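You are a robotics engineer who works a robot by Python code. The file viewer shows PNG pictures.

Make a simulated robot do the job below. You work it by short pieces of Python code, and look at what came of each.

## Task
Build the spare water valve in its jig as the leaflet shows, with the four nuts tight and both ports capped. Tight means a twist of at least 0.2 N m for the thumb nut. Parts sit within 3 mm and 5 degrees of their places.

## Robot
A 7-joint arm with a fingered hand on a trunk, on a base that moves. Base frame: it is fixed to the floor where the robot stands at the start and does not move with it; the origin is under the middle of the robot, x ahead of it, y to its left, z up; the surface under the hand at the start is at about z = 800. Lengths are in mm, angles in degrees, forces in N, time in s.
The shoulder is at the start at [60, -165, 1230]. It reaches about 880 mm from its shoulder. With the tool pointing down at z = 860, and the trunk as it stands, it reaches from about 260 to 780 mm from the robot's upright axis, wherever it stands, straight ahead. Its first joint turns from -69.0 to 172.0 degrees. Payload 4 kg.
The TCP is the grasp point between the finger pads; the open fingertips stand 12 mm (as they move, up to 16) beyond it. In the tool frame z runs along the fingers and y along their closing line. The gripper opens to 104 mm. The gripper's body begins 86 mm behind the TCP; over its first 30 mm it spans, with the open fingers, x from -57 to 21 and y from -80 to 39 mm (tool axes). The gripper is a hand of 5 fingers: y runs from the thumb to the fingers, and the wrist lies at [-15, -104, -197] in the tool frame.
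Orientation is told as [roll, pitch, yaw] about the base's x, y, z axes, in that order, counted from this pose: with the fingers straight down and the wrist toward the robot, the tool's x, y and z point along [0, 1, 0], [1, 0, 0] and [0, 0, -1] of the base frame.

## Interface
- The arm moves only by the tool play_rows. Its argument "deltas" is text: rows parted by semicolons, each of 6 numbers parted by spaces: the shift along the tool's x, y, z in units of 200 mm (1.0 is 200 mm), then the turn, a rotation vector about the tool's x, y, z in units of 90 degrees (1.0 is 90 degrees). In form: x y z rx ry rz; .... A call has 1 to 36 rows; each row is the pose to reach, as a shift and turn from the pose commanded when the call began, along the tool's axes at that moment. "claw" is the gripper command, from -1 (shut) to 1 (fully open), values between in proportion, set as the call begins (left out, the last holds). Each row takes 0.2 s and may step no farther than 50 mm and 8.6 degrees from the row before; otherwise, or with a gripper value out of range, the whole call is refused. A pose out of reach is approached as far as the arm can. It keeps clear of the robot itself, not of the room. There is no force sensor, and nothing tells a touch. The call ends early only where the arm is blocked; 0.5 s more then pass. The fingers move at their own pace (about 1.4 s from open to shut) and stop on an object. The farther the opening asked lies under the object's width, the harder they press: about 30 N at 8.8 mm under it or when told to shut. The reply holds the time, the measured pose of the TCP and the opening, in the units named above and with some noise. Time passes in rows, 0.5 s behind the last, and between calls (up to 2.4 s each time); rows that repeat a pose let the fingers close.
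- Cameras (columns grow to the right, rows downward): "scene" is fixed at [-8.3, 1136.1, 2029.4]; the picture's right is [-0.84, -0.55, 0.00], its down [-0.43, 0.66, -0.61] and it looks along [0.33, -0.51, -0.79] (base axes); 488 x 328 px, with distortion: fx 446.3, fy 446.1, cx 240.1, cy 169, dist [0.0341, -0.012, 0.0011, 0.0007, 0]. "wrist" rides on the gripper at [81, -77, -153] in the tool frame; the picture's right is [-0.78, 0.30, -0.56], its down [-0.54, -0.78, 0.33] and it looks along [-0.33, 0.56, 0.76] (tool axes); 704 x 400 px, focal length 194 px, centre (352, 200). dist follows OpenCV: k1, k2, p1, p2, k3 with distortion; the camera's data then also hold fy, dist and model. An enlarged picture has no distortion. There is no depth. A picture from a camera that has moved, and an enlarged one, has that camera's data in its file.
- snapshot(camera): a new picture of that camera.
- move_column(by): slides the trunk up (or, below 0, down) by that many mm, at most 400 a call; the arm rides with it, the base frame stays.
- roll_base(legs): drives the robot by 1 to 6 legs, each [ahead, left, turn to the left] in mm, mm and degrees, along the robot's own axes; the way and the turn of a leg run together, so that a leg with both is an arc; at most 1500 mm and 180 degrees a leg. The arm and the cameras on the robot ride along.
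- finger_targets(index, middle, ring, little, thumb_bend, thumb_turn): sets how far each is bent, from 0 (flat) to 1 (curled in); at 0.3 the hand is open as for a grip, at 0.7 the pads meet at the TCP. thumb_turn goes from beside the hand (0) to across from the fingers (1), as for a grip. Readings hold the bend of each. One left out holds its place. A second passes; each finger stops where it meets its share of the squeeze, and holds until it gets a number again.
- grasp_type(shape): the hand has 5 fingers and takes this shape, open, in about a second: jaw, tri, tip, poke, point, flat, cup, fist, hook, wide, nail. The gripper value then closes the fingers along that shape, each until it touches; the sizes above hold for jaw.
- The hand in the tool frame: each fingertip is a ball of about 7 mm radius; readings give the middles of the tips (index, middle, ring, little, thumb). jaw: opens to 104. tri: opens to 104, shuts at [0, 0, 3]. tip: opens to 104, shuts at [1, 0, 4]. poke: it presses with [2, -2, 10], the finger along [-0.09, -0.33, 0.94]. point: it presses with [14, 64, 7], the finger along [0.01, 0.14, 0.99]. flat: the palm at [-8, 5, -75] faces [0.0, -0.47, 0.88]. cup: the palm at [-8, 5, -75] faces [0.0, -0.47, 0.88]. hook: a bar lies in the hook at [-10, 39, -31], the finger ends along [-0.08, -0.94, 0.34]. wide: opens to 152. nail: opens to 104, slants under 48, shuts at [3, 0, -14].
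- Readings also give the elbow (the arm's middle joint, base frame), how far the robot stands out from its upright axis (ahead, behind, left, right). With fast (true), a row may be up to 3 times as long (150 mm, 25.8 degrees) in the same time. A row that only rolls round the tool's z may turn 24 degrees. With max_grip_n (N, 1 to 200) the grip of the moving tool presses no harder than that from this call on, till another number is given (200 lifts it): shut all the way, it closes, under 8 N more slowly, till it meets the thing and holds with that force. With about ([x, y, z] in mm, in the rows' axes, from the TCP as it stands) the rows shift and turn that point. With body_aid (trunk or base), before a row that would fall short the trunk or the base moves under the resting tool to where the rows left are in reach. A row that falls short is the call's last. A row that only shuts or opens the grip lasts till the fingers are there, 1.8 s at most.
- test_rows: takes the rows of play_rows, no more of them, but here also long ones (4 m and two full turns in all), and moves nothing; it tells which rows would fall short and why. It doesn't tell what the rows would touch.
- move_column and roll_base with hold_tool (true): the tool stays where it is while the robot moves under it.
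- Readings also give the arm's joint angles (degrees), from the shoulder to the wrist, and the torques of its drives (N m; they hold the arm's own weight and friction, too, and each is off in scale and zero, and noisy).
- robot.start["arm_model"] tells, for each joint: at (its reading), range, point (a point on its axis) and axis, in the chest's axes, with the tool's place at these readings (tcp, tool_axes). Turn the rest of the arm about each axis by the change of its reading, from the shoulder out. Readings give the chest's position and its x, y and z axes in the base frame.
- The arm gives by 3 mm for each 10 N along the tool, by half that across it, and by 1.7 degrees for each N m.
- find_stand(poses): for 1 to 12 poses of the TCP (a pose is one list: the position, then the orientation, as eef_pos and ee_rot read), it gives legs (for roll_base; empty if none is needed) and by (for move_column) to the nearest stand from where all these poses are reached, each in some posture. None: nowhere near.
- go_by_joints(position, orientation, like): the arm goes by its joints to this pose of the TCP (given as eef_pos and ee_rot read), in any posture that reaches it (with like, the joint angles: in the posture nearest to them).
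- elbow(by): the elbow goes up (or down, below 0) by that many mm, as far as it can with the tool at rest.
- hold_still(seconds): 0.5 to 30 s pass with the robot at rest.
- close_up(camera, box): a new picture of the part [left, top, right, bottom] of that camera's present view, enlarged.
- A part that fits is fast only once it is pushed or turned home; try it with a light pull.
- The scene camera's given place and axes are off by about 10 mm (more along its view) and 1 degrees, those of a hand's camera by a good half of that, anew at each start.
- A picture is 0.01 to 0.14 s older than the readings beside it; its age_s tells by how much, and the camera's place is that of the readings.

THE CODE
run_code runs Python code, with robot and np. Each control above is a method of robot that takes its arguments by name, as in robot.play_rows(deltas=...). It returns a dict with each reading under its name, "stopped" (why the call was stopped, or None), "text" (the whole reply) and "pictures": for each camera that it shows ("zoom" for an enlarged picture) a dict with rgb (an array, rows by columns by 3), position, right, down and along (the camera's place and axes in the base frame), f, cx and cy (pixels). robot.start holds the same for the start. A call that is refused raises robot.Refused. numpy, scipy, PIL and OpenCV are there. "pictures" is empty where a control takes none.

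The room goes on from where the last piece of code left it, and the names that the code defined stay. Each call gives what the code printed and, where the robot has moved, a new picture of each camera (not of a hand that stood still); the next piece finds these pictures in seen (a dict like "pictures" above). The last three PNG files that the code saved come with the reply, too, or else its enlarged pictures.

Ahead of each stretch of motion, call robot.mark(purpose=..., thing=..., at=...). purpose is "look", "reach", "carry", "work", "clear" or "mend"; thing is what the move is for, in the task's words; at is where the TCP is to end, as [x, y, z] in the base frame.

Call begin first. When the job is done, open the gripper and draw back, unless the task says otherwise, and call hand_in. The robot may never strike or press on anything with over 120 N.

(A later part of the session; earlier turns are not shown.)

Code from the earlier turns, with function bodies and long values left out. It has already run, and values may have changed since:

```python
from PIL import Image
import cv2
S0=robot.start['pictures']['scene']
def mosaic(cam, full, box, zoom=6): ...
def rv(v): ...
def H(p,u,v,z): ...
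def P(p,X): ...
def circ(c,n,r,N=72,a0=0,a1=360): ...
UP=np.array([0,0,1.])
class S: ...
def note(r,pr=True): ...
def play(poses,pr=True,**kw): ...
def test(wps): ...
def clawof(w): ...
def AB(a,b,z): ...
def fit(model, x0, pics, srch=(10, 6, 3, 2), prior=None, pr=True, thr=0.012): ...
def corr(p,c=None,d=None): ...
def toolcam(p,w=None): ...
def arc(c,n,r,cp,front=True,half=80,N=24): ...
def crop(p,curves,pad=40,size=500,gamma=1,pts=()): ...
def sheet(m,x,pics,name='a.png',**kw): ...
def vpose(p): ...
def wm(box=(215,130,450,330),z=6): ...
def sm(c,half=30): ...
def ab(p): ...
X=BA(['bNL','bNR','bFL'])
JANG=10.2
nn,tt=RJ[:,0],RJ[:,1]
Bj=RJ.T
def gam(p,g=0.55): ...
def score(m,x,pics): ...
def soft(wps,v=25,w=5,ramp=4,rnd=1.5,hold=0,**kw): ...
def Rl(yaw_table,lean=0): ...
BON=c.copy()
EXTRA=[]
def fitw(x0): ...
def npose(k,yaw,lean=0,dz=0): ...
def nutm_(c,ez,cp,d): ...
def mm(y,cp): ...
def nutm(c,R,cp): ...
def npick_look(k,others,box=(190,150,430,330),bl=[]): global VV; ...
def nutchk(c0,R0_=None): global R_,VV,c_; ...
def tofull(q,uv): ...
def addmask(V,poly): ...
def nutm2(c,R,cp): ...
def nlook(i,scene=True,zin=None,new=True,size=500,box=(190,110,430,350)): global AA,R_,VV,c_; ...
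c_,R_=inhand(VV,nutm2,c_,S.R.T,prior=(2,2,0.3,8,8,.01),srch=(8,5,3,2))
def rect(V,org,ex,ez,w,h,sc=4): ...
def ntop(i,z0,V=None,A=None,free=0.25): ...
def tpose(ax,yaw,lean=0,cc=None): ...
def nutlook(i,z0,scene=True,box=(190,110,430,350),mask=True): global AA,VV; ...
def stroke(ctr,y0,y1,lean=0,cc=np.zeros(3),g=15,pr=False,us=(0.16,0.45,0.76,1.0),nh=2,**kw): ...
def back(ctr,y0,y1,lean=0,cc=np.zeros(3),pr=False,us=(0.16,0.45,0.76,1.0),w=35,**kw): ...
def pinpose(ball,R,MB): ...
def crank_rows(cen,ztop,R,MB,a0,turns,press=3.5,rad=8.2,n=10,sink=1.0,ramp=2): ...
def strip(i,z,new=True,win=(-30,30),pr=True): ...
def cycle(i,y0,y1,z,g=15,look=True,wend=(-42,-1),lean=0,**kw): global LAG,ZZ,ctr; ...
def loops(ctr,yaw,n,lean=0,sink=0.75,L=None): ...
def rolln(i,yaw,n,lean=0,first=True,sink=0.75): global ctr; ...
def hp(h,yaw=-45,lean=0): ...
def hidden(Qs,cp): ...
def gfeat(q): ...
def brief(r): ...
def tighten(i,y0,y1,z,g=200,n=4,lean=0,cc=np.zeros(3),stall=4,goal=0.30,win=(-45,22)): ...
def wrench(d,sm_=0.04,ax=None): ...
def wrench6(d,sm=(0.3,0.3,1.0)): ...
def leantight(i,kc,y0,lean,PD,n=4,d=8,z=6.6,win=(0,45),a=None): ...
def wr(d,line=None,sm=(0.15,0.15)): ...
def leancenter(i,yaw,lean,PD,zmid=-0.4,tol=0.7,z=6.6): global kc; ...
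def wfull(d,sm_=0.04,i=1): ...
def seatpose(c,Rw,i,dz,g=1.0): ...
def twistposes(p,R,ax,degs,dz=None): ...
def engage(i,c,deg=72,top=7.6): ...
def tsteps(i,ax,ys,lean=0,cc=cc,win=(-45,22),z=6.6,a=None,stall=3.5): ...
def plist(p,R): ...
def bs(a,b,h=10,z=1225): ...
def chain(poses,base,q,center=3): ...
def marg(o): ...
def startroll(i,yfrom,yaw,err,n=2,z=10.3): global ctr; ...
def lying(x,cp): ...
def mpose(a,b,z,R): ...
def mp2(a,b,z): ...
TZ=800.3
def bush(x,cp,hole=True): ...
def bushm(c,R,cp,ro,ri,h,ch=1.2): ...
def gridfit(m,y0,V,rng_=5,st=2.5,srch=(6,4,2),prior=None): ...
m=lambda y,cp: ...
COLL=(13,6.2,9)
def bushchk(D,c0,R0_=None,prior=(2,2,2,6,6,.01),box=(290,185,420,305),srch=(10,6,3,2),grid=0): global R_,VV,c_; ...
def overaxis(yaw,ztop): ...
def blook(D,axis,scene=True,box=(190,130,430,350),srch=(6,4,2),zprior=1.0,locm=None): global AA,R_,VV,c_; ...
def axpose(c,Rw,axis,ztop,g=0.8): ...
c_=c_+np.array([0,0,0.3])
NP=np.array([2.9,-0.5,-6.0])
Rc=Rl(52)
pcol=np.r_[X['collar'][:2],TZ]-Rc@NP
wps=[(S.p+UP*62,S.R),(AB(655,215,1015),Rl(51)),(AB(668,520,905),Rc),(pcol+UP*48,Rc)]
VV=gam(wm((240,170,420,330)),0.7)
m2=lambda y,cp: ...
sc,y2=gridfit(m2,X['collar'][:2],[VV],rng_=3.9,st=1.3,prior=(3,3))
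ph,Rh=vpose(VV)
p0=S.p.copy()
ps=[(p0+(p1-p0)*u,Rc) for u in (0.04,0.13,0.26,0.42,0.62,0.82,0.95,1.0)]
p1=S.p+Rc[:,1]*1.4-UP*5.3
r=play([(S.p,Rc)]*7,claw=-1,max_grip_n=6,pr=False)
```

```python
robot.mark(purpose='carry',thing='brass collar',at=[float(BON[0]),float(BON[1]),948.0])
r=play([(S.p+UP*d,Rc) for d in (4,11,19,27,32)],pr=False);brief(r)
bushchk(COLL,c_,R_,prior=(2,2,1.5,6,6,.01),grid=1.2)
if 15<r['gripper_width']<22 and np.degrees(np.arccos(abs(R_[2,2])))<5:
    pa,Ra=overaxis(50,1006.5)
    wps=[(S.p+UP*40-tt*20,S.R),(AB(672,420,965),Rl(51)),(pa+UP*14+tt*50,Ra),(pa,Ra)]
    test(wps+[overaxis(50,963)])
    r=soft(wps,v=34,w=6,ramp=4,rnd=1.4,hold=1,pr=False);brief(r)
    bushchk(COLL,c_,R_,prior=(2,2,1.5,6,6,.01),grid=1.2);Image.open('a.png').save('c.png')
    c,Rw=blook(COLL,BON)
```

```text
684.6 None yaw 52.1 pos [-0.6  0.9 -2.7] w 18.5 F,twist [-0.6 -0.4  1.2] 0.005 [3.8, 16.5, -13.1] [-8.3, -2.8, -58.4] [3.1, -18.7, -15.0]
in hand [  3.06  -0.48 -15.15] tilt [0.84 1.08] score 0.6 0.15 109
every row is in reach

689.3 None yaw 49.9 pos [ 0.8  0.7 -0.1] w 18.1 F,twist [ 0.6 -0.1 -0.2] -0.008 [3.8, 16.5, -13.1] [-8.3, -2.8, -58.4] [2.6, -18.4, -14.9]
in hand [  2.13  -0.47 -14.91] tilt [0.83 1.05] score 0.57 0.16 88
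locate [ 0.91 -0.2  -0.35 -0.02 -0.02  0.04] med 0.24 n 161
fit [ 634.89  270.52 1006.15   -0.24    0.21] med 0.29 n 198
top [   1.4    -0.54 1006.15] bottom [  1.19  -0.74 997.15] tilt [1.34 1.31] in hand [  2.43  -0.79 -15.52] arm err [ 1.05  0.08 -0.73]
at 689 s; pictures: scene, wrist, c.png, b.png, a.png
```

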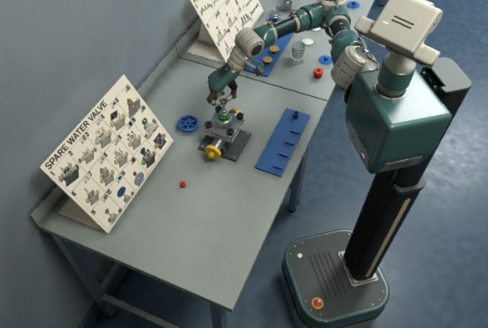

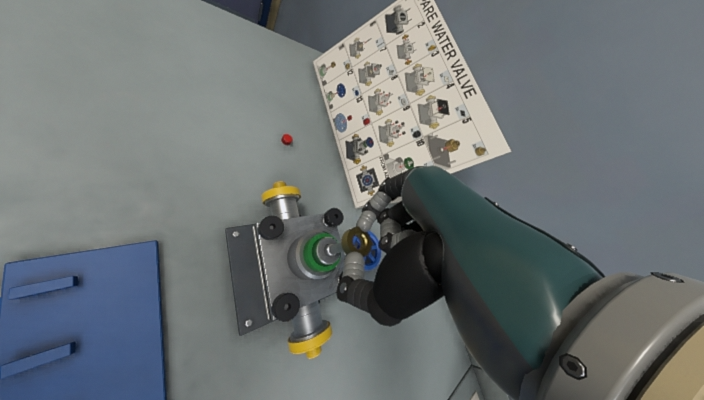

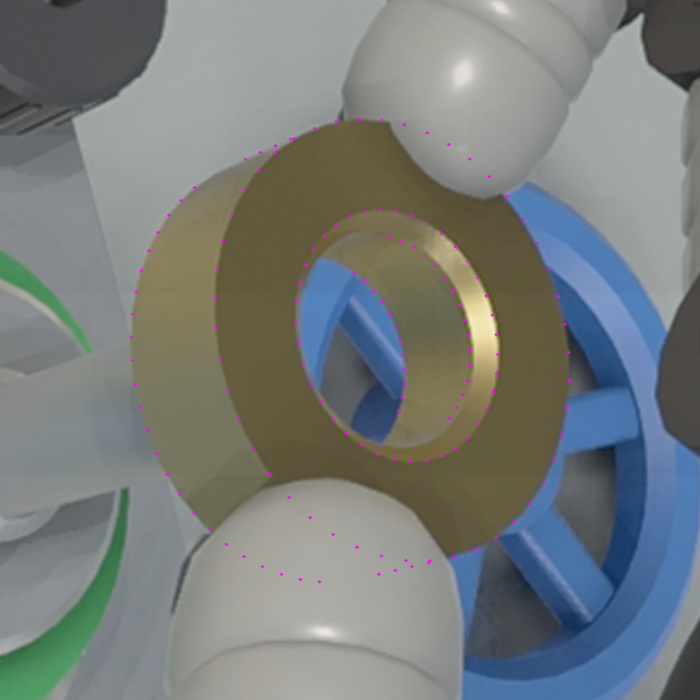

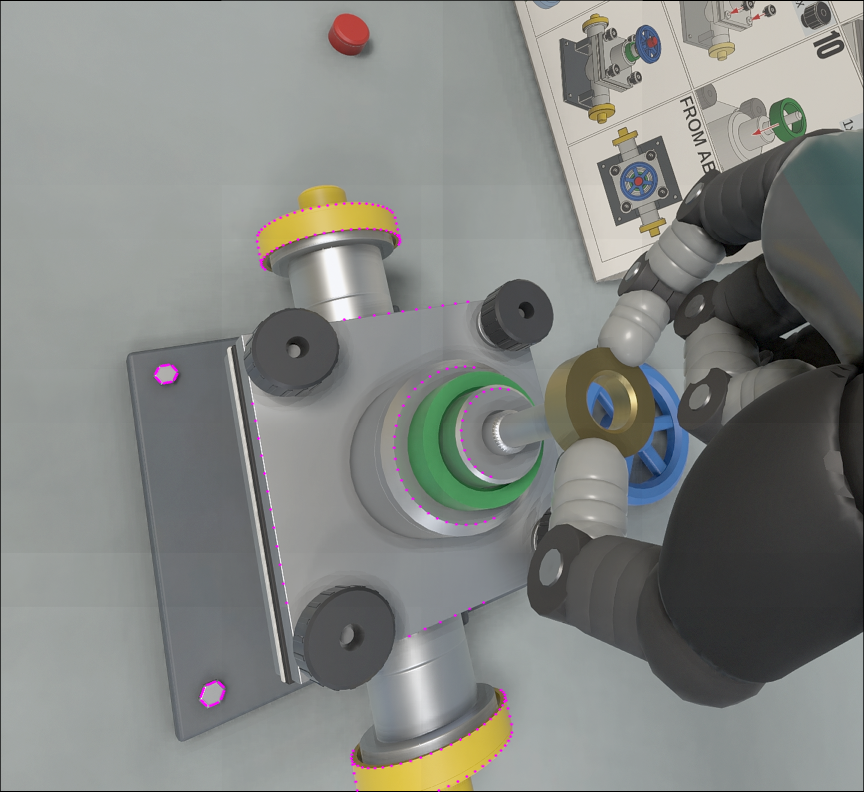

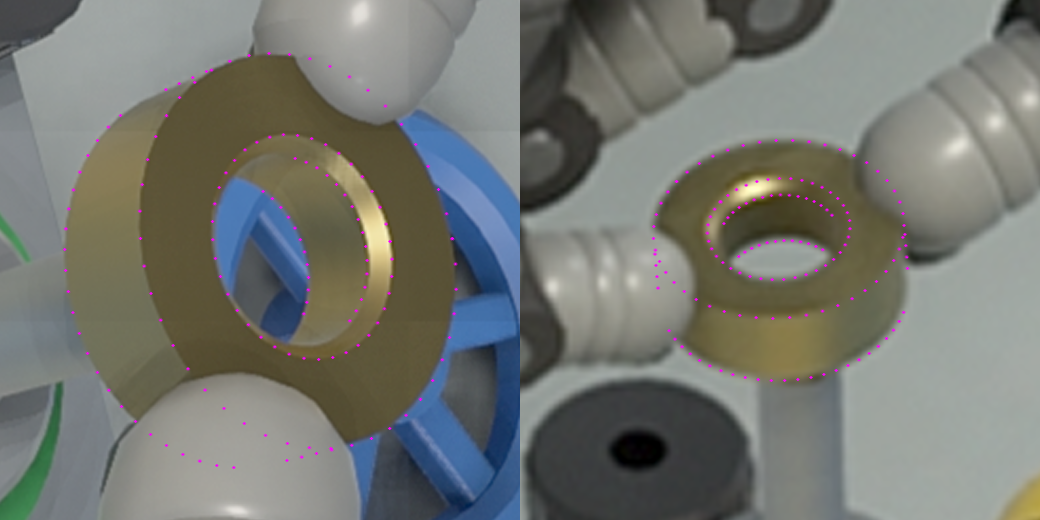

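```python
pa,Ra=axpose(c,Rw,BON,1001,0.7)
r=soft([(pa,Ra),(pa-UP*26,Ra)],v=7,ramp=2,rnd=0.5,pr=False);brief(r)
c,Rw=blook(COLL,BON)
```

```text
691.0 None yaw 49.9 pos [-0.3 -0.6 -1.9] w 18.1 F,twist [ 1.4 -0.  -1.5] 0.013 [3.8, 16.5, -13.1] [-8.3, -2.8, -58.4] [2.6, -18.4, -14.9]
locate [ 0.3   0.39 -0.01  0.01  0.03  0.  ] med 0.2 n 136
fit [632.68 269.44 974.09   0.26   0.26] med 0.37 n 153
top [ -0.96  -1.21 974.09] bottom [ -1.06  -1.22 965.09] tilt [0.64 0.02] in hand [  2.36  -0.74 -15.36] arm err [ 0.   -1.11 -1.48]
at 691 s; pictures: scene, wrist, b.png, a.png
```

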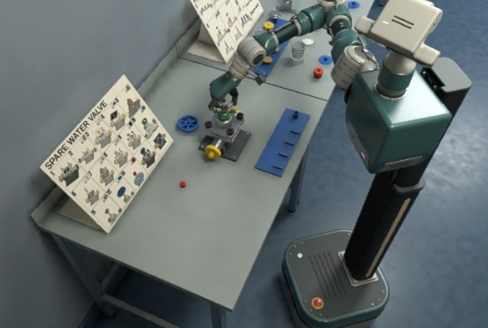

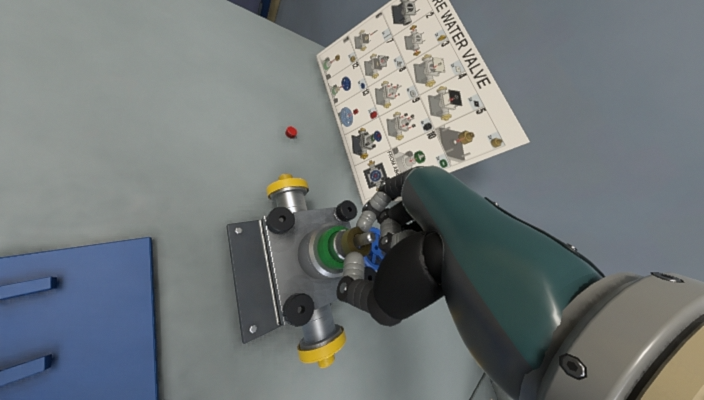

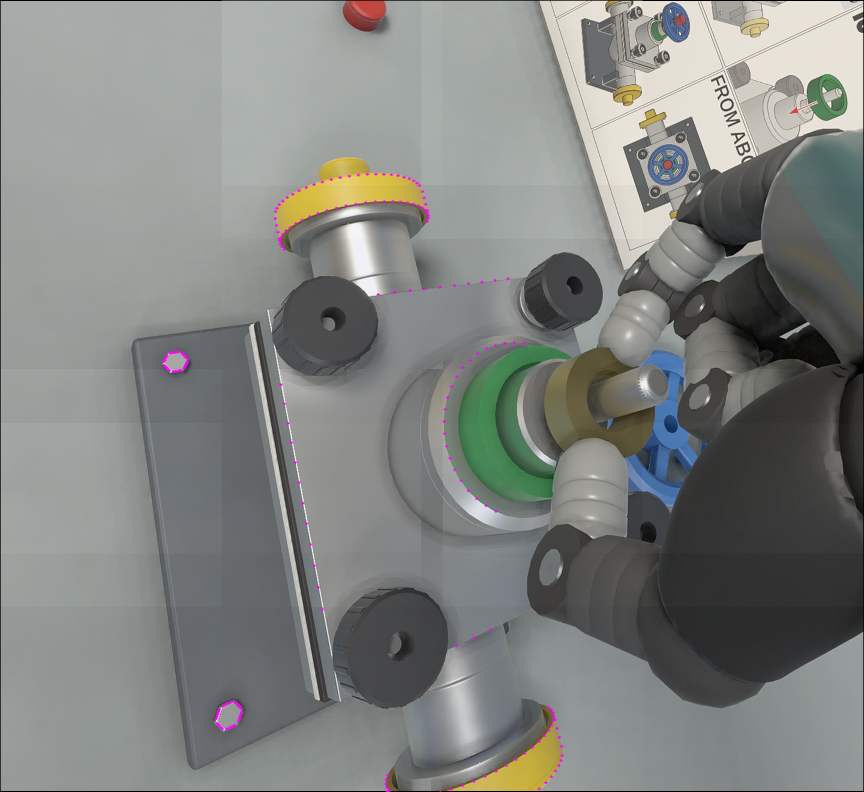

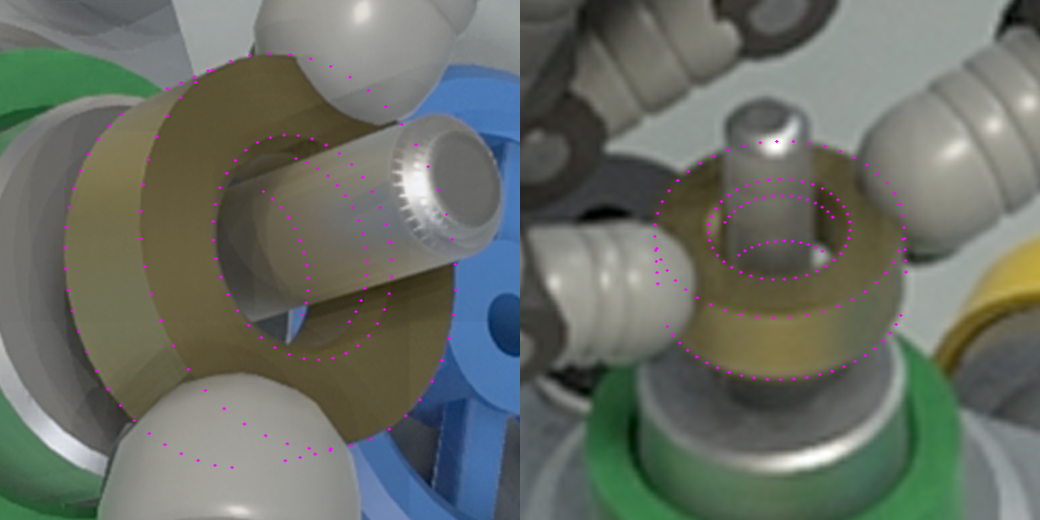

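```python
pa,Ra=axpose(c,Rw,BON,973,0.0)
r=play([(pa,Ra),(pa-UP*3,Ra),(pa-UP*6,Ra),(pa-UP*7.5,Ra)],pr=False);brief(r)
c,Rw=blook(COLL,BON)
```

```text
692.9 None yaw 49.8 pos [ 0.8 -0.1 -1.9] w 18.4 F,twist [ 2.5  0.5 -0.8] -0.074 [2.7, 16.0, -14.6] [-8.3, -2.8, -58.4] [1.3, -19.1, -14.2]
locate [ 1.33  0.82  0.68 -0.03 -0.01  0.02] med 0.24 n 122
fit [634.23 271.63 965.44   1.1   -0.37] med 0.43 n 128
top [  0.95   0.67 965.44] bottom [  0.92   0.83 956.44] tilt [ 0.16 -1.03] in hand [  2.66  -1.22 -15.44] arm err [ 1.46 -0.26 -1.61]
at 693 s; pictures: scene, wrist, b.png, a.png
```

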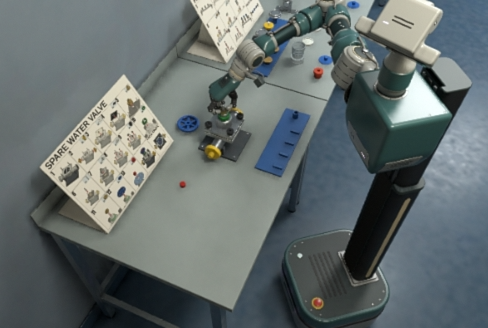

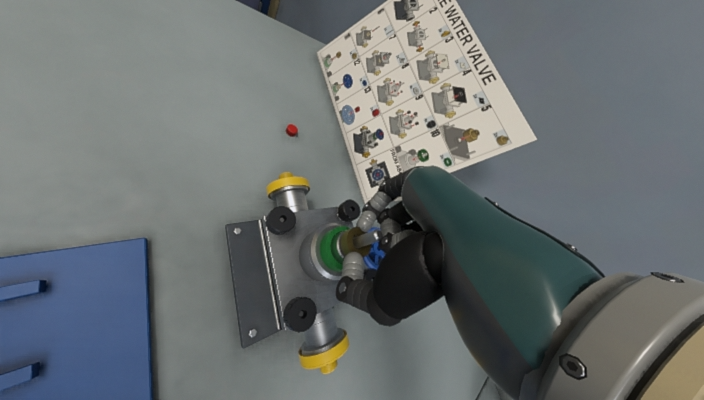

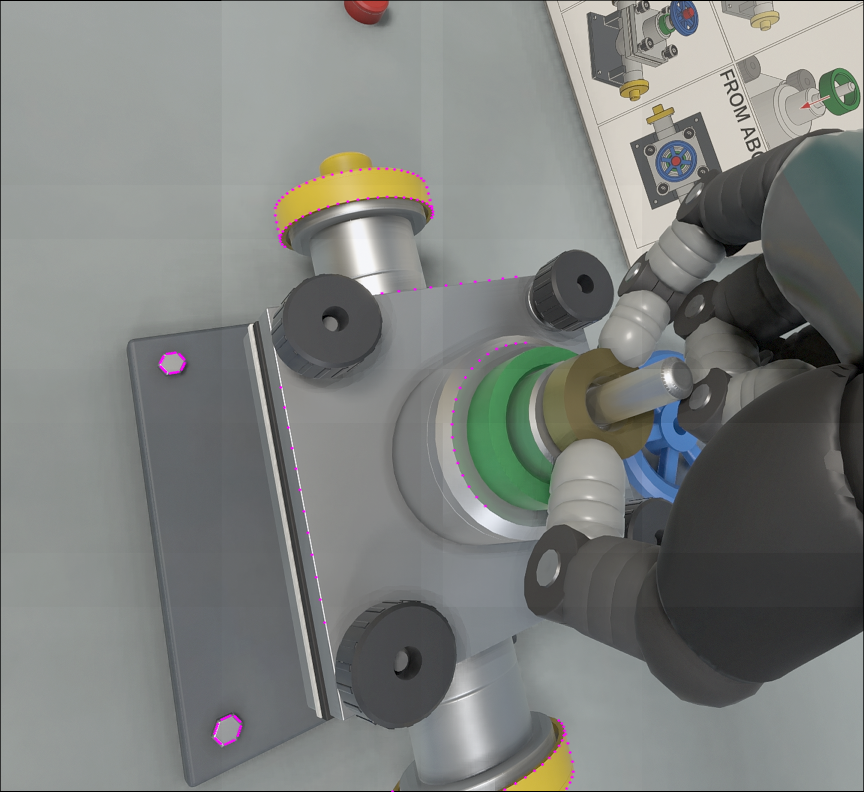

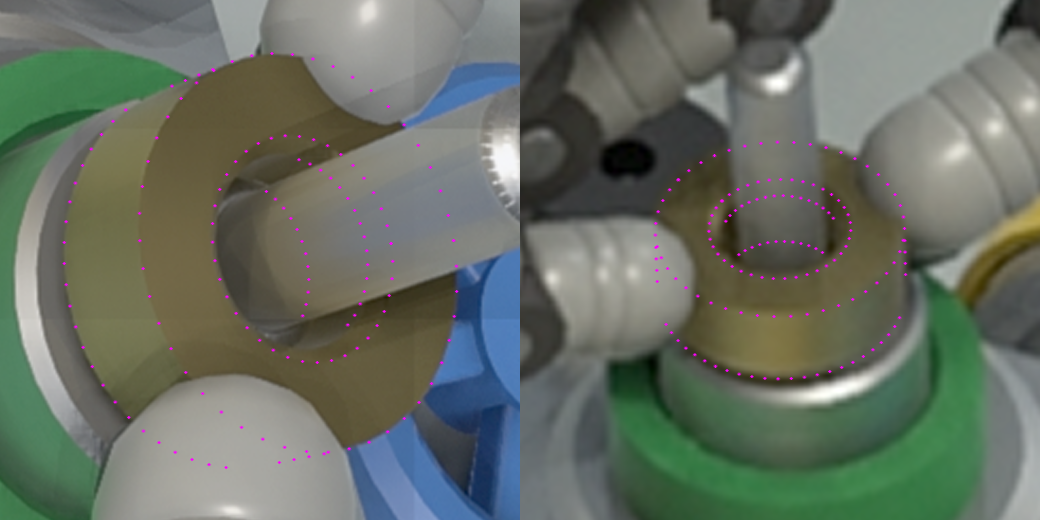

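```python
p1=S.p-nn*0.9-tt*0.6-UP*4.2
r=play([(S.p*0.4+p1*0.6,S.R),(p1,S.R)],pr=False);brief(r)
c,Rw=blook(COLL,BON)
```

```text
693.4 None yaw 50.0 pos [ 1.3 -0.  -0.1] w 18.7 F,twist [ 0.7  0.4 -2.3] 0.055 [2.7, 16.0, -14.6] [-8.3, -2.8, -58.4] [1.6, -19.5, -14.9]
locate [0.92 0.85 1.27 0.02 0.02 0.02] med 0.22 n 122
fit [633.25 271.39 963.33   0.26   0.56] med 0.43 n 113
top [ -0.06   0.61 963.33] bottom [ -0.14   0.82 954.33] tilt [ 0.56 -1.33] in hand [  2.91  -1.26 -16.1 ] arm err [ 1.61  0.14 -0.18]
at 693 s; pictures: scene, wrist, b.png, a.png
```

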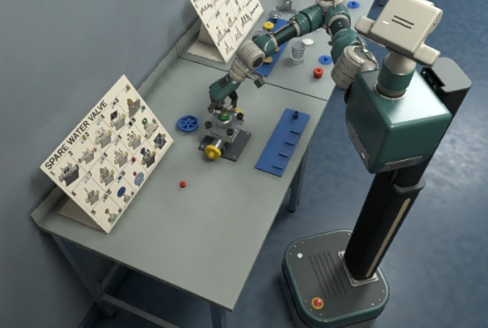

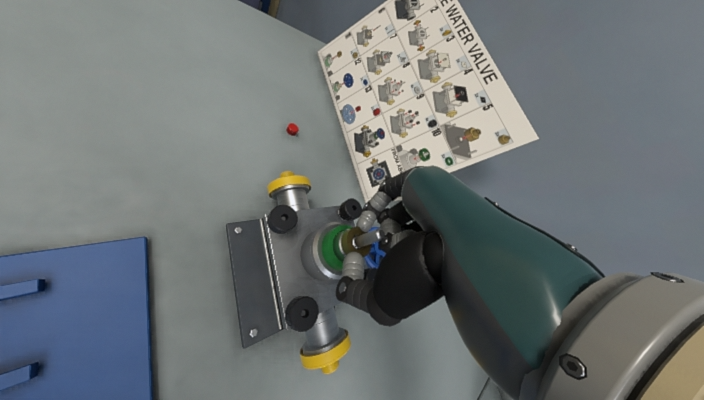

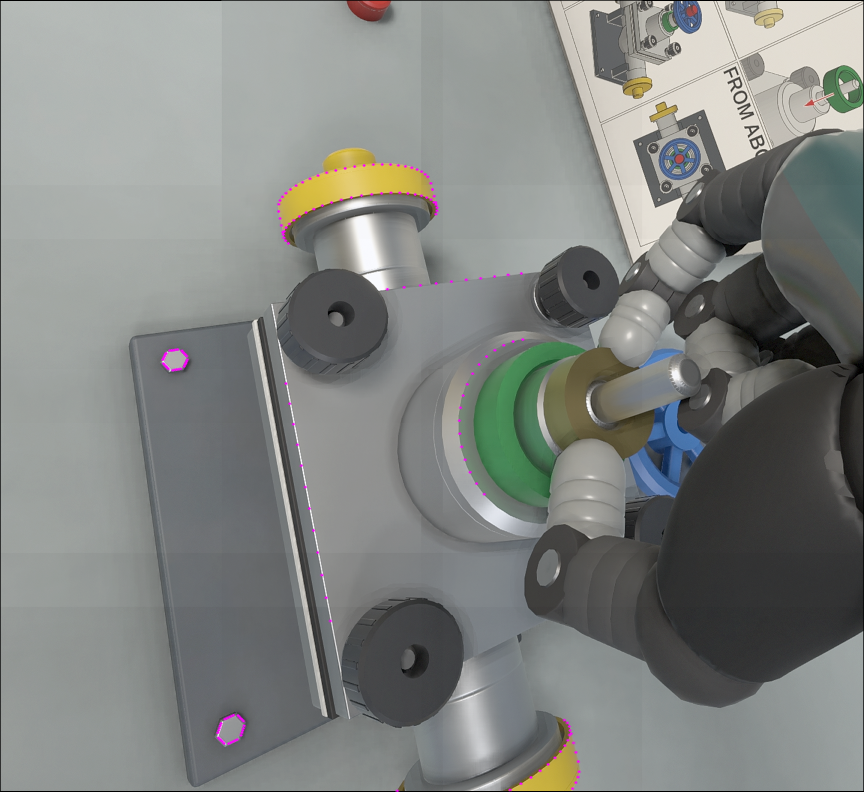

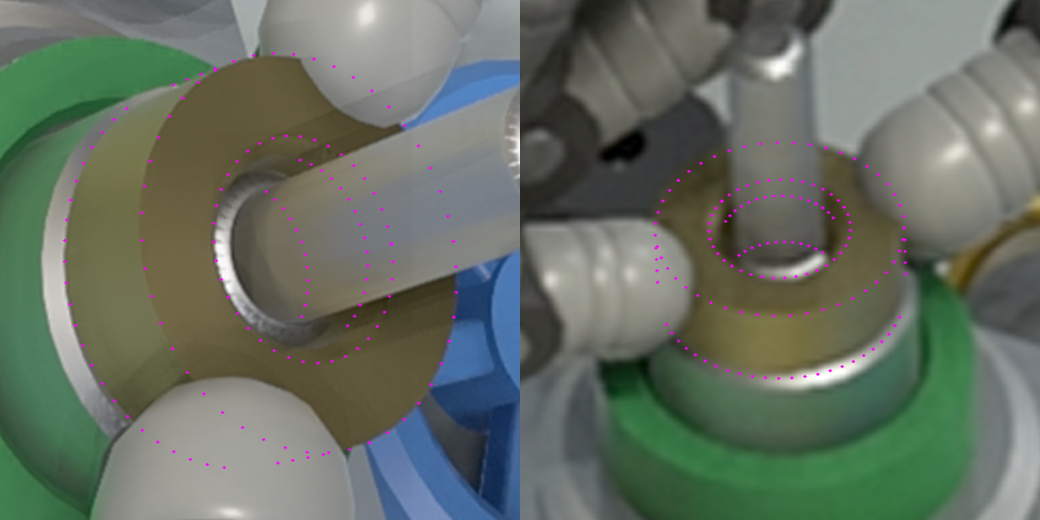

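```python
A=gam(sm(X['wheel']),0.7);Aw=A
# top-down rectified view of the wheel
def topview(pic,c,z,half=50,s=8):
    g=np.arange(-half,half,1/s);U,Vv=np.meshgrid(g,g);Q=np.r_[c[:2],z]-Vv[...,None]*nn-U[...,None]*tt
    uv=P(pic,Q.reshape(-1,3)).reshape(len(g),len(g),2).astype(np.float32);im=cv2.remap(pic['rgb'],uv[...,0],uv[...,1],cv2.INTER_CUBIC)
    im=im.copy();n=len(g)
    im[n//2,::6]=(255,0,255);im[::6,n//2]=(255,0,255);return im
Image.fromarray(topview(A,X['wheel'],817)).save('a.png')
W0=gam(wm((400,60,470,200)),0.7)
Image.fromarray(cv2.resize(gam(wm((345,165,400,215)),0.8)['rgb'],None,fx=2.5,fy=2.5,interpolation=cv2.INTER_CUBIC)).save('b.png')
```

```text
at 693 s; pictures: a.png, b.png
```

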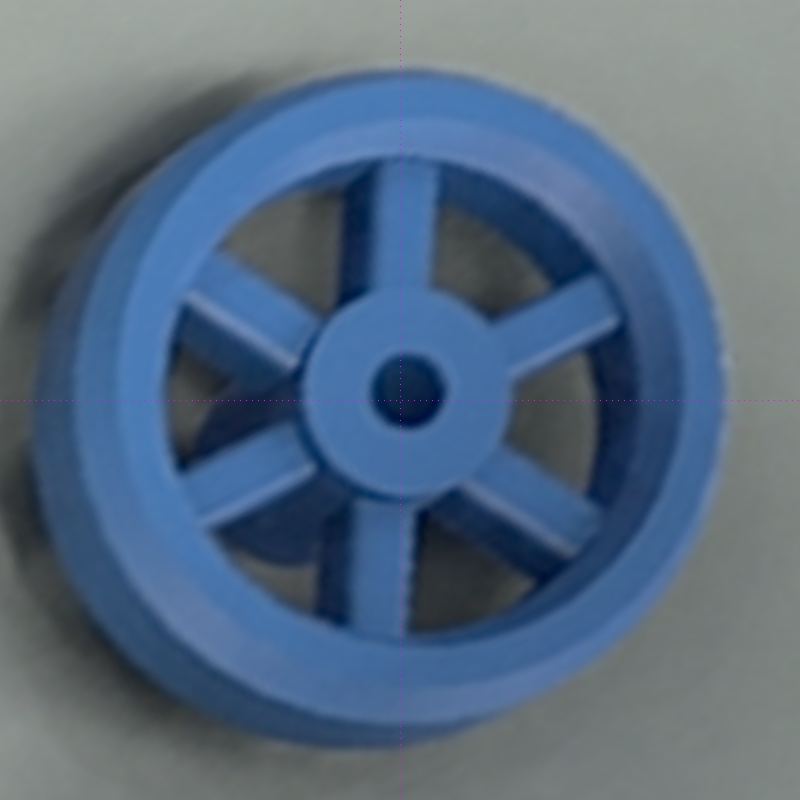

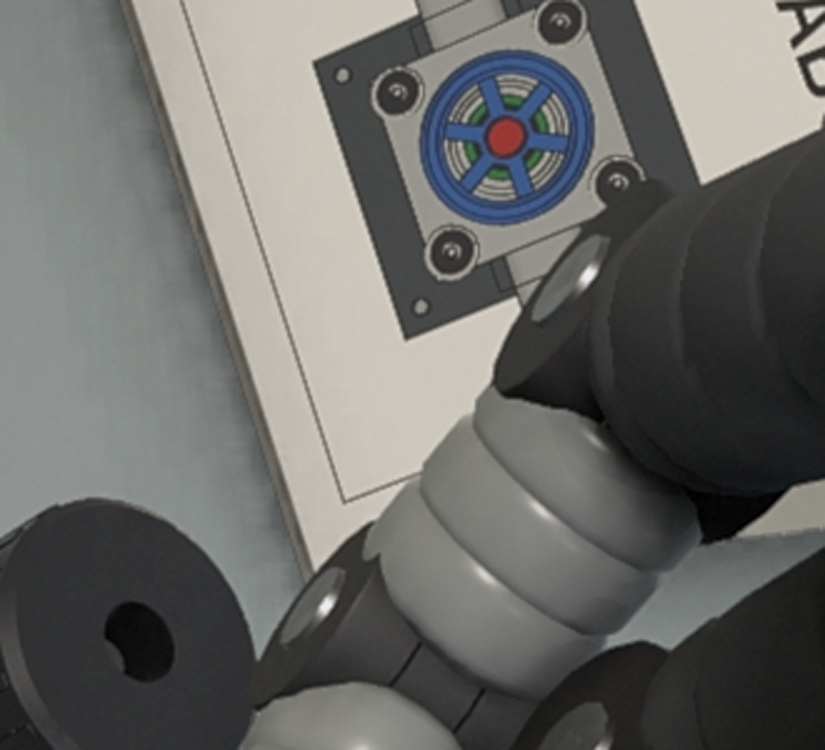

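```python
im=cv2.resize(gam(wm((345,165,400,215)),0.8)['rgb'],None,fx=2.5,fy=2.5,interpolation=cv2.INTER_CUBIC)
src=np.float32([[397,92],[560,22],[618,183],[450,252]]);dst=np.float32([[200,200],[500,200],[500,500],[200,500]])
i1=cv2.warpPerspective(im,cv2.getPerspectiveTransform(src,dst),(700,700),flags=cv2.INTER_CUBIC)
A=mosaic('scene',S0,[80,130,180,235]);im2=cv2.resize(A['rgb'],None,fx=2,fy=2,interpolation=cv2.INTER_CUBIC)
src=np.float32([[958,76],[1003,135],[962,192],[915,133]])
i2=cv2.warpPerspective(im2,cv2.getPerspectiveTransform(src,dst),(700,700),flags=cv2.INTER_CUBIC)
Image.fromarray(np.hstack([i1,i2])).save('a.png')
Image.fromarray(cv2.resize(gam(wm((345,115,405,165)),0.8)['rgb'],None,fx=2.5,fy=2.5,interpolation=cv2.INTER_CUBIC)).save('b.png')
```

```text
at 693 s; pictures: a.png, b.png
```

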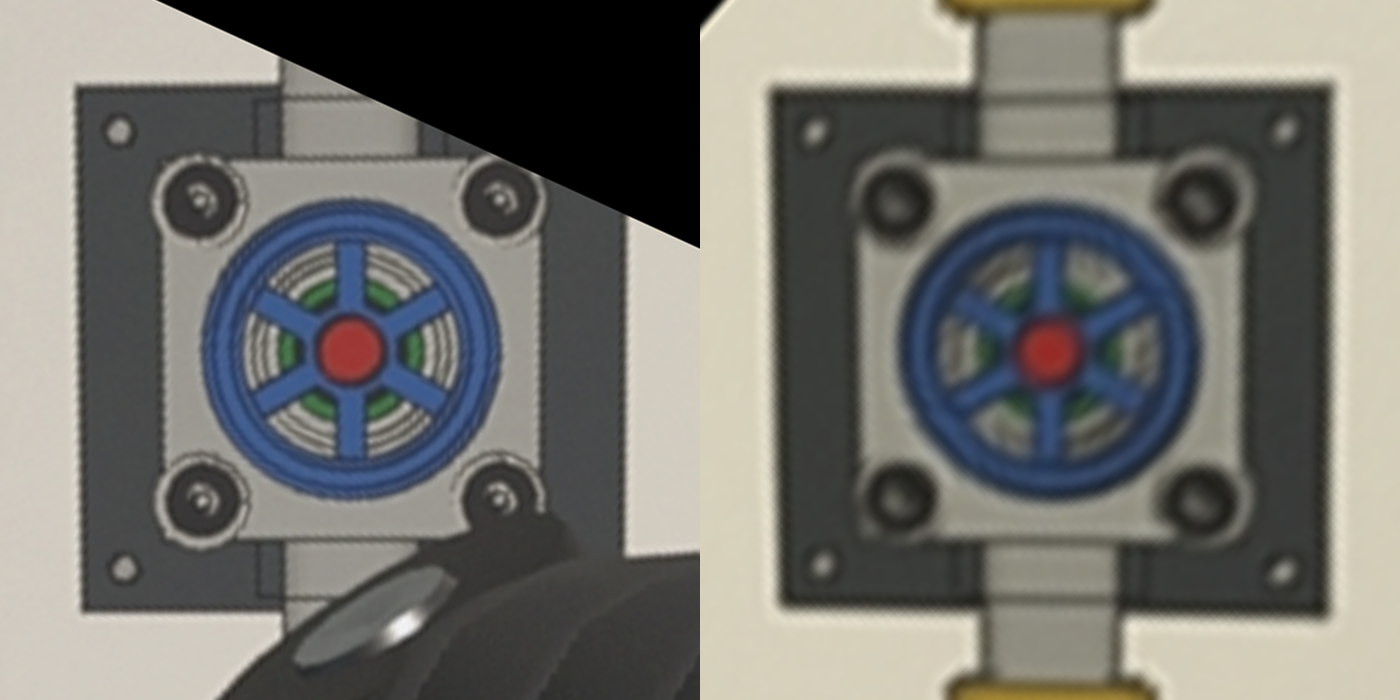

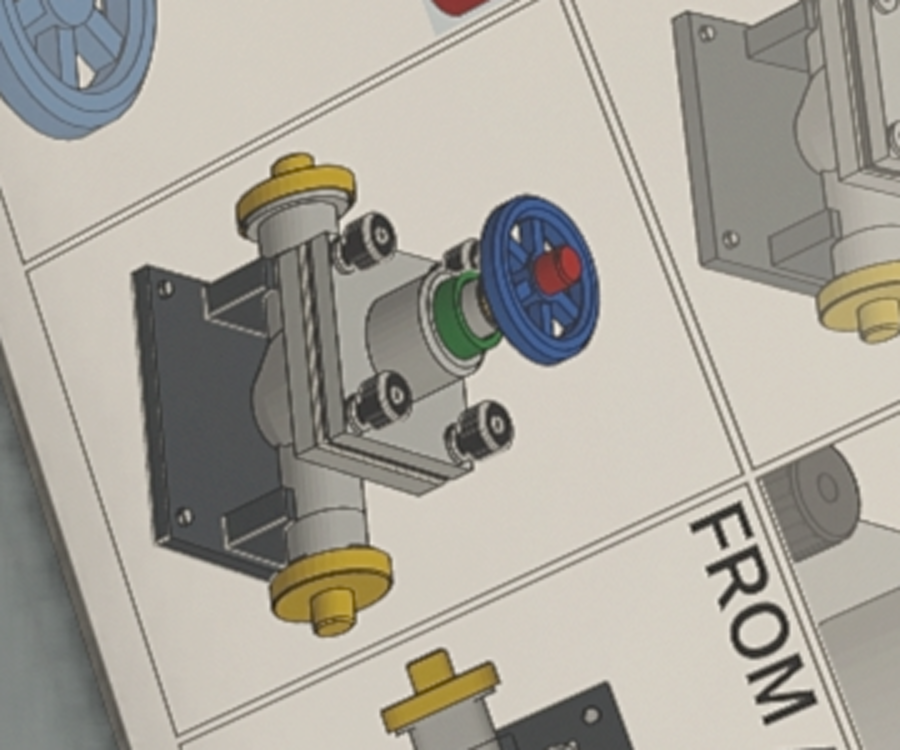

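```python
print('leaflet corner',ab(np.array(H(A,1123/2,130/2,803)).ravel()))
X['wheel']=X['wheel']+nn*0.6-tt*0.6
Rw_=Rl(55);pw=np.r_[X['wheel'][:2],816.5]-Rw_@np.array([-0.3,-0.5,0])
wps=[(S.p+UP*58,S.R),(AB(730,140,1012),Rl(52)),(AB(815,134,930),Rw_),(pw+UP*55,Rw_)]
test(wps+[(pw,Rw_)])
robot.mark(purpose='clear',thing='brass collar',at=[float(v) for v in S.p+UP*58])
r=play([(S.p,S.R),(S.p+UP*1.5,S.R)],claw=clawof(38),pr=False);brief(r)
c_=c_+np.array([0,0,1.5]);c,Rw=blook(COLL,BON,srch=(10,6,3,2))
if r['gripper_width']>30:
    EXTRA.append((BON[:2],13,954,963))
    robot.mark(purpose='reach',thing='handwheel',at=[float(v) for v in pw])
    r=soft(wps,v=34,w=6,ramp=3,rnd=0.9,pr=False);brief(r)
    r=robot.grasp_type(shape='tri');note(r,False);brief(r);print(r['joint angles'])
    VV=gam(wm((230,160,420,340)),0.7);Image.fromarray(VV['rgb']).save('c.png')
```

```text
leaflet corner [844. 228. 803.]
every row is in reach

694.9 None yaw 49.9 pos [-0.3  0.1 -0.8] w 37.4 F,twist [-1.  -0.   1.2] -0.066 [1.8, 26.7, -13.3] [-10.0, -4.7, -47.8] [1.7, -26.8, -15.1]
locate [ 1.03 -0.26 -0.6  -0.03  0.    0.02] med 0.21 n 125
fit [632.24 271.05 962.78  -0.27   6.74] med 0.41 n 117
top [ -1.11   0.45 962.78] bottom [ -2.25   0.81 953.86] tilt [ 7.3  -2.27] in hand [  3.23  -1.1  -14.56] arm err [ 0.66 -0.38 -0.7 ]
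697.8 None yaw 54.7 pos [ 0.4  1.  -1.8] w 37.1 F,twist [ 0.5 -0.6 -0.5] 0.021 [1.8, 26.7, -13.3] [-9.3, -4.4, -46.7] [1.5, -27.0, -14.3]
698.7 None yaw 54.7 pos [ 0.7  0.7 -2.1] w 97.3 F,twist [-0.4 -0.5  0.6] -0.002 [7.7, 53.3, 5.2] [-8.5, 55.7, 3.9] [0.7, -59.4, 2.3]
[94.4, 81.5, -122.8, 83.7, 114.6, -27.2, -31.1]
at 699 s; pictures: scene, wrist, b.png, a.png, c.png
```

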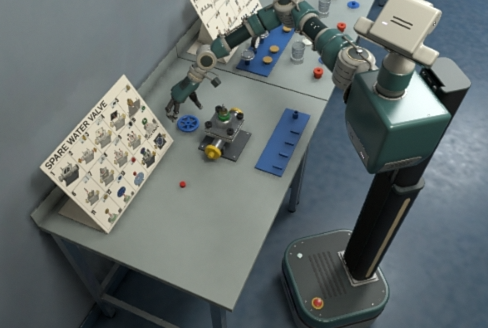

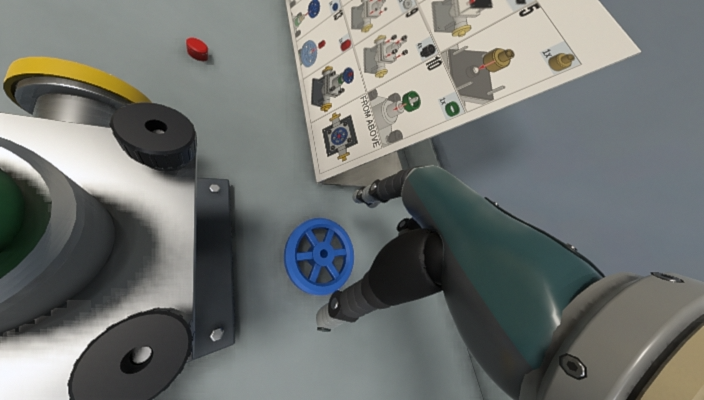

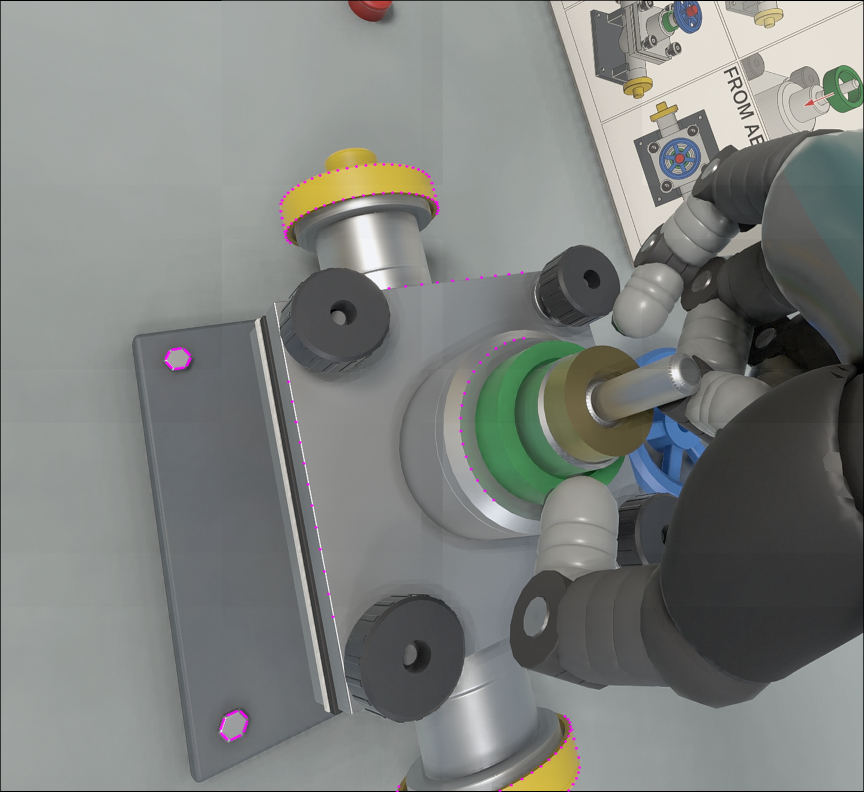

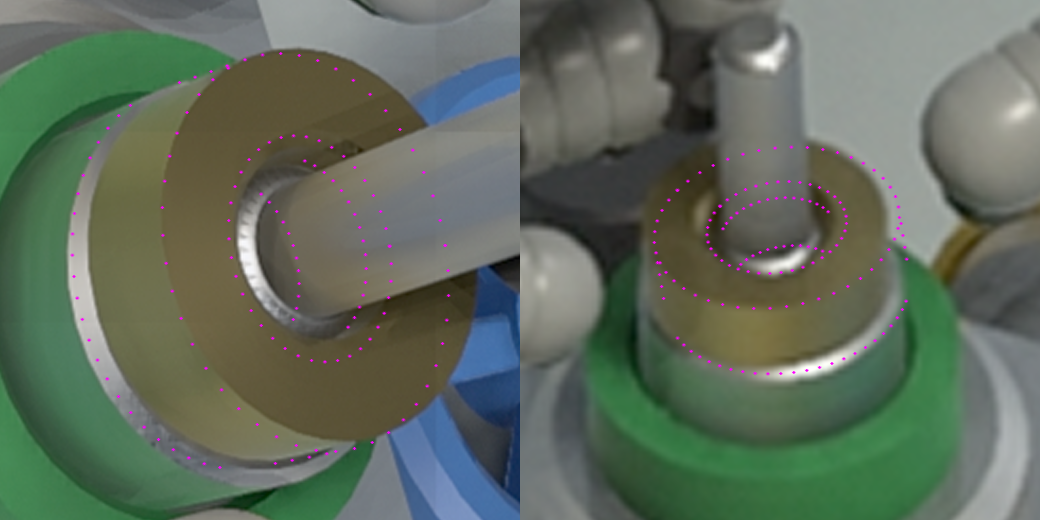

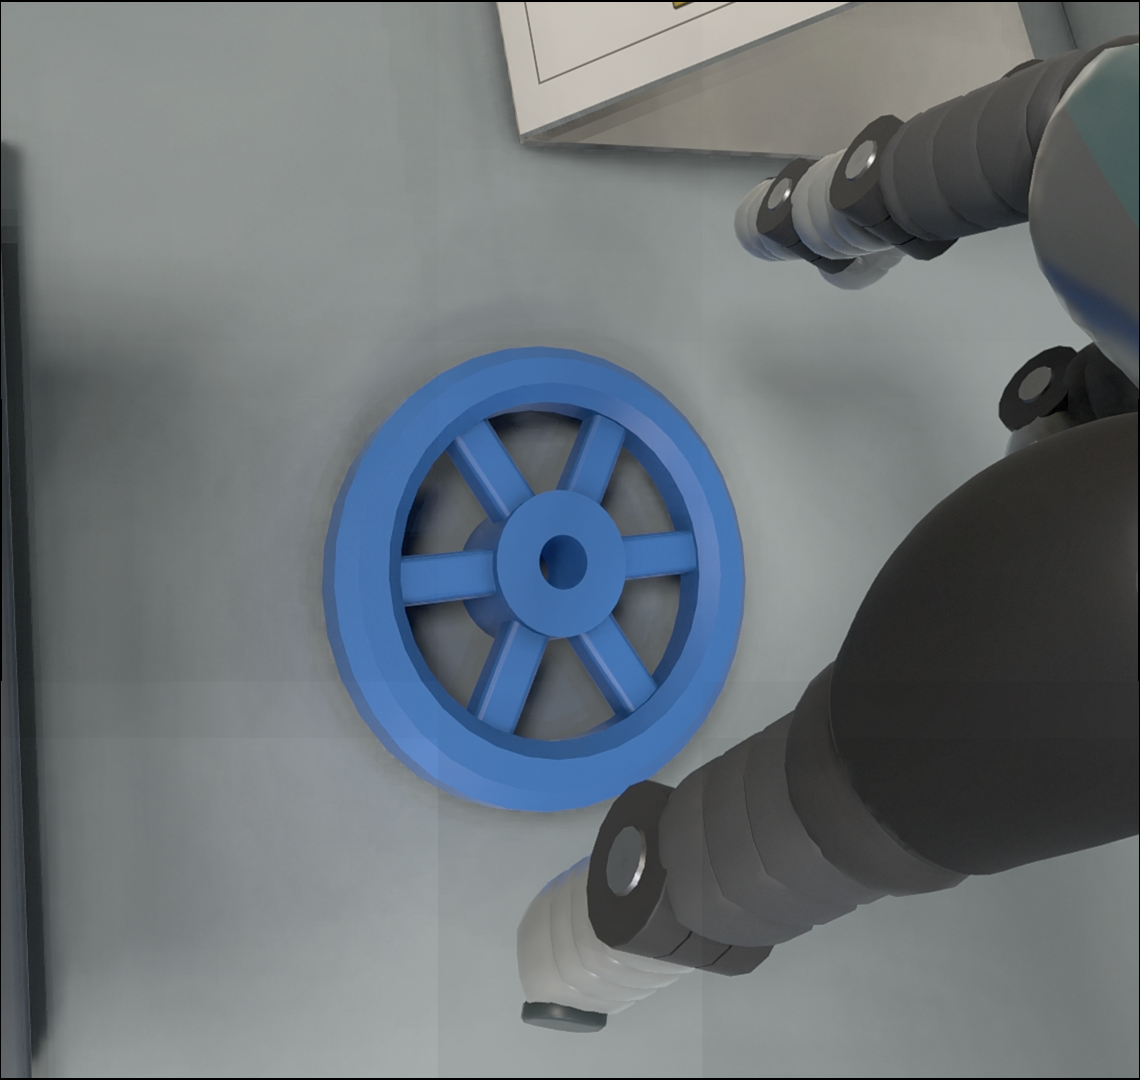

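```python
AA=gam(sm(np.r_[BON[:2],965]),0.7)
m=lambda x,cp:bushm(x[:3],rv([x[3],x[4],0]),cp,*COLL)
x=fit(m,np.r_[BON[:2],963.1,0,0],[AA],srch=(5,3,2),prior=(.3,.3,2,3,3));print('collar',Bj@(x[:3]-np.r_[BON[:2],0]),x[3:])
i1=crop(AA,m(x,corr(AA)['position'])+[circ(np.r_[BON[:2],989.3],UP,3.3,20)],size=500,pad=30)
Aw=gam(sm(X['wheel']),0.7)
def wheelm(c,R,cp,W):
    # c hub top centre; W=(hub h, hub r, ro, z top of outer wall, z bottom of outer wall, ri, ridge r, ridge z)
    ez=R[:,2]
    return [circ(c,ez,4.7,20),circ(c,ez,W[1],36),arc(c+ez*W[3],ez,W[2],cp,False,80,36),arc(c+ez*W[3],ez,W[2],cp,True,60,24),arc(c+ez*W[4],ez,W[2],cp,True,60,24),circ(c+ez*W[3],ez,W[5],60),circ(c+ez*W[7],ez,W[6],48)]
def spokes(c,R,ang,zs=-1.5,hw=3.6):
    out=[]
    for k in range(6):
        a_=np.radians(ang+60*k);d=R@np.array([np.cos(a_),np.sin(a_),0]);e=np.cross(R[:,2],d)
        for s in (1,-1): out.append(c+R[:,2]*zs+np.linspace(16,27,6)[:,None]*d+s*hw*e)
    return out
W0=[18,13,41,-2.5,-8,30,35.5,0]
m=lambda y,cp:wheelm(y[:3],np.eye(3),cp,W0)[:2]
sc,y=gridfit(m,X['wheel'],[VV],rng_=3,st=1.5,prior=(3,3,0.05));print(sc,y)
m=lambda y,cp:wheelm(y[:3],np.eye(3),cp,np.r_[18,y[3:]])
y=fit(m,np.r_[y,W0[1:]],[VV,Aw],srch=(8,5,3,2),prior=(2,2,1,1,2,2,2,2,2,2));yw_=y
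Image.fromarray(np.hstack([i1,crop(VV,m(y,corr(VV)['position']),size=500,pad=15),crop(Aw,m(y,corr(Aw)['position']),size=500,pad=15)])).save('a.png')
Image.fromarray(topview(VV,y[:3],y[2]-1.5)).save('b.png')
```

```text
fit [633.88 270.84 962.71   1.    -0.12] med 0.23 n 99
collar [  0.47  -0.05 962.71] [ 1.   -0.12]
0.700057908417736 [790.6  282.69 817.79]
fit [790.33 282.59 818.34  12.94  40.73  -1.02  -7.89  29.77  36.5   -3.93] med 0.32 n 275
at 699 s; pictures: a.png, b.png
```

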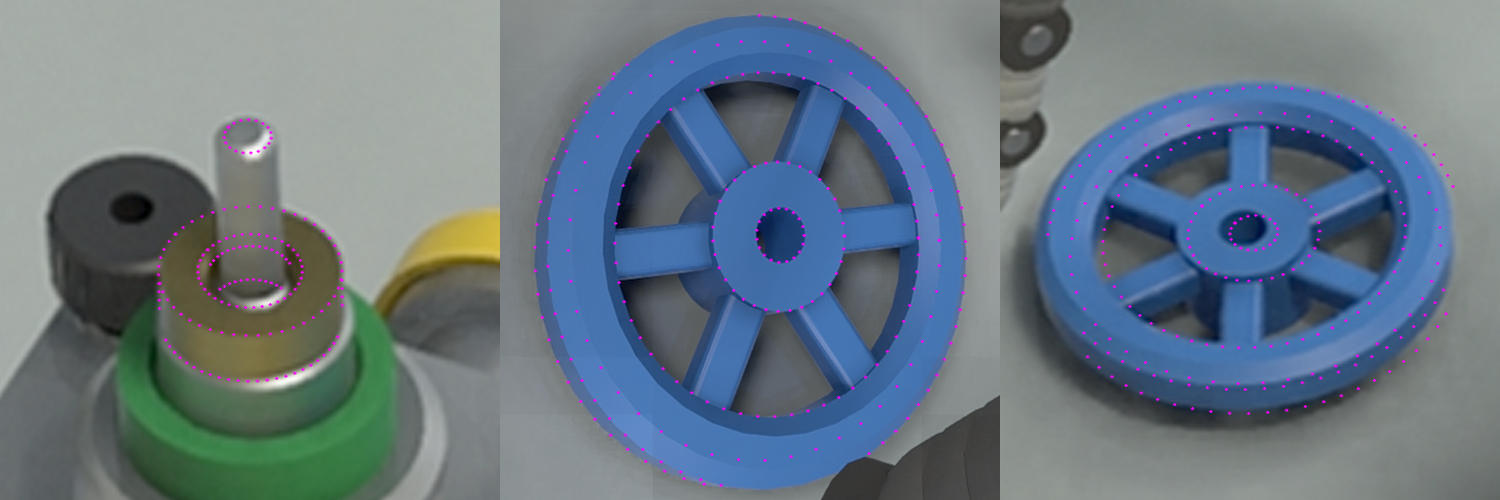

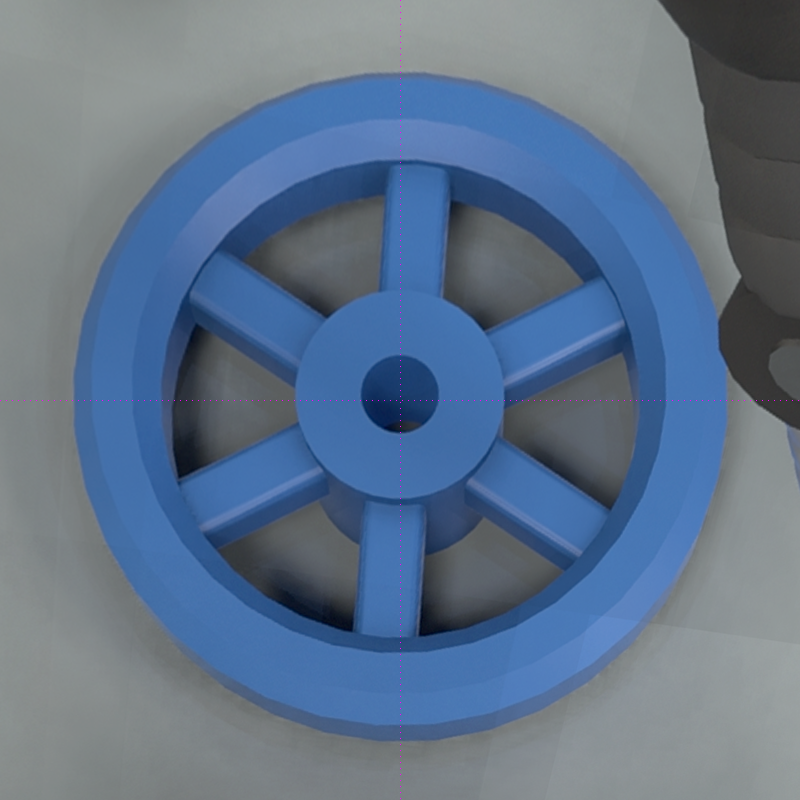

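```python
m=lambda y,cp:wheelm(y[:3],np.eye(3),cp,np.r_[18,y[3:]])
yv=fit(m,np.r_[yw_[:3],13,40.7,-1.0,-7.9,29.8,35.3,1.7],[VV],srch=(5,3,2),prior=(2,2,.1,1,1,1,1,1,.5,.5));WD=np.r_[18,yv[3:]]
ms=lambda a_,cp:spokes(yv[:3],np.eye(3),a_[0],a_[1],a_[2])
sa=fit(ms,[JANG-4,-1.5,3.6],[VV],srch=(6,4,2),prior=(2,1,.5));SPK=sa;print('spoke angle',sa[0]-JANG)
ph,Rh=vpose(VV);print('hub in tool',Rh.T@(yv[:3]-ph))
TW=np.array([-0.2,-0.4,-1.0]);p1=S.p+(yv[:3]-(ph+Rh@TW))
r=soft([(p1+UP*25,S.R),(p1,S.R)],v=14,ramp=3,rnd=0.6,pr=False,claw=clawof(100));brief(r)
def wheelfull(c,R,cp): return wheelm(c,R,cp,WD)+spokes(c,R,SPK[0],SPK[1],SPK[2])
def wheelchk(c0,R0_,prior=(2,2,2,4,4,3),grid=1.2,srch=(8,5,3,2)):
    global c_,R_,VV
    VV=gam(wm((270,165,420,320)),0.75);T=toolcam(VV);m=lambda x,cp:wheelfull(x[:3],rv(x[3:6])@R0_,cp);res=[]
    for d in ([(0,0)] if not grid else [(a_,b_) for a_ in (-grid,0,grid) for b_ in (-grid,0,grid)]):
        x=fit(m,np.r_[c0+np.r_[d,0],0,0,0],[T],srch=srch,prior=prior,pr=False);res.append((score(m,x,[T]),x,fit.med,fit.n))
    sc,x,md,n=max(res,key=lambda t:t[0]);c_,R_=x[:3],rv(x[3:6])@R0_;Rw=S.R@R_
    print('in hand',c_,'tilt',np.degrees(Bj@Rw[:,2])[:2],'spokes',round(np.degrees(np.arctan2(Rw[1,0],Rw[0,0]))+SPK[0]-JANG,1),'score',round(sc,2),round(md,2),n)
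    Image.fromarray(crop(T,m(x,T['position']),size=800,pad=50,gamma=0.9)).save('a.png')
wheelchk(TW,S.R.T,prior=(2,2,2,.5,.5,1))
```

```text
fit [790.32 282.59 818.35  12.94  40.72  -1.01  -7.89  29.77  35.3    1.7 ] med 0.15 n 171
fit [ 6.1  -2.27  3.62] med 0.3 n 52
spoke angle -4.100860573774769
hub in tool [ 2.37 -2.38 50.59]
701.3 None yaw 54.7 pos [-1.8  0.9 -2. ] w 97.6 F,twist [-0.8 -0.7  1.1] 0.004 [8.5, 53.7, 4.1] [-8.8, 58.2, 3.8] [-1.0, -58.5, 2.3]
in hand [-0.69 -0.05 -3.9 ] tilt [-0.39  0.36] spokes -4.1 score 0.21 0.36 98
at 701 s; pictures: scene, wrist, a.png
```

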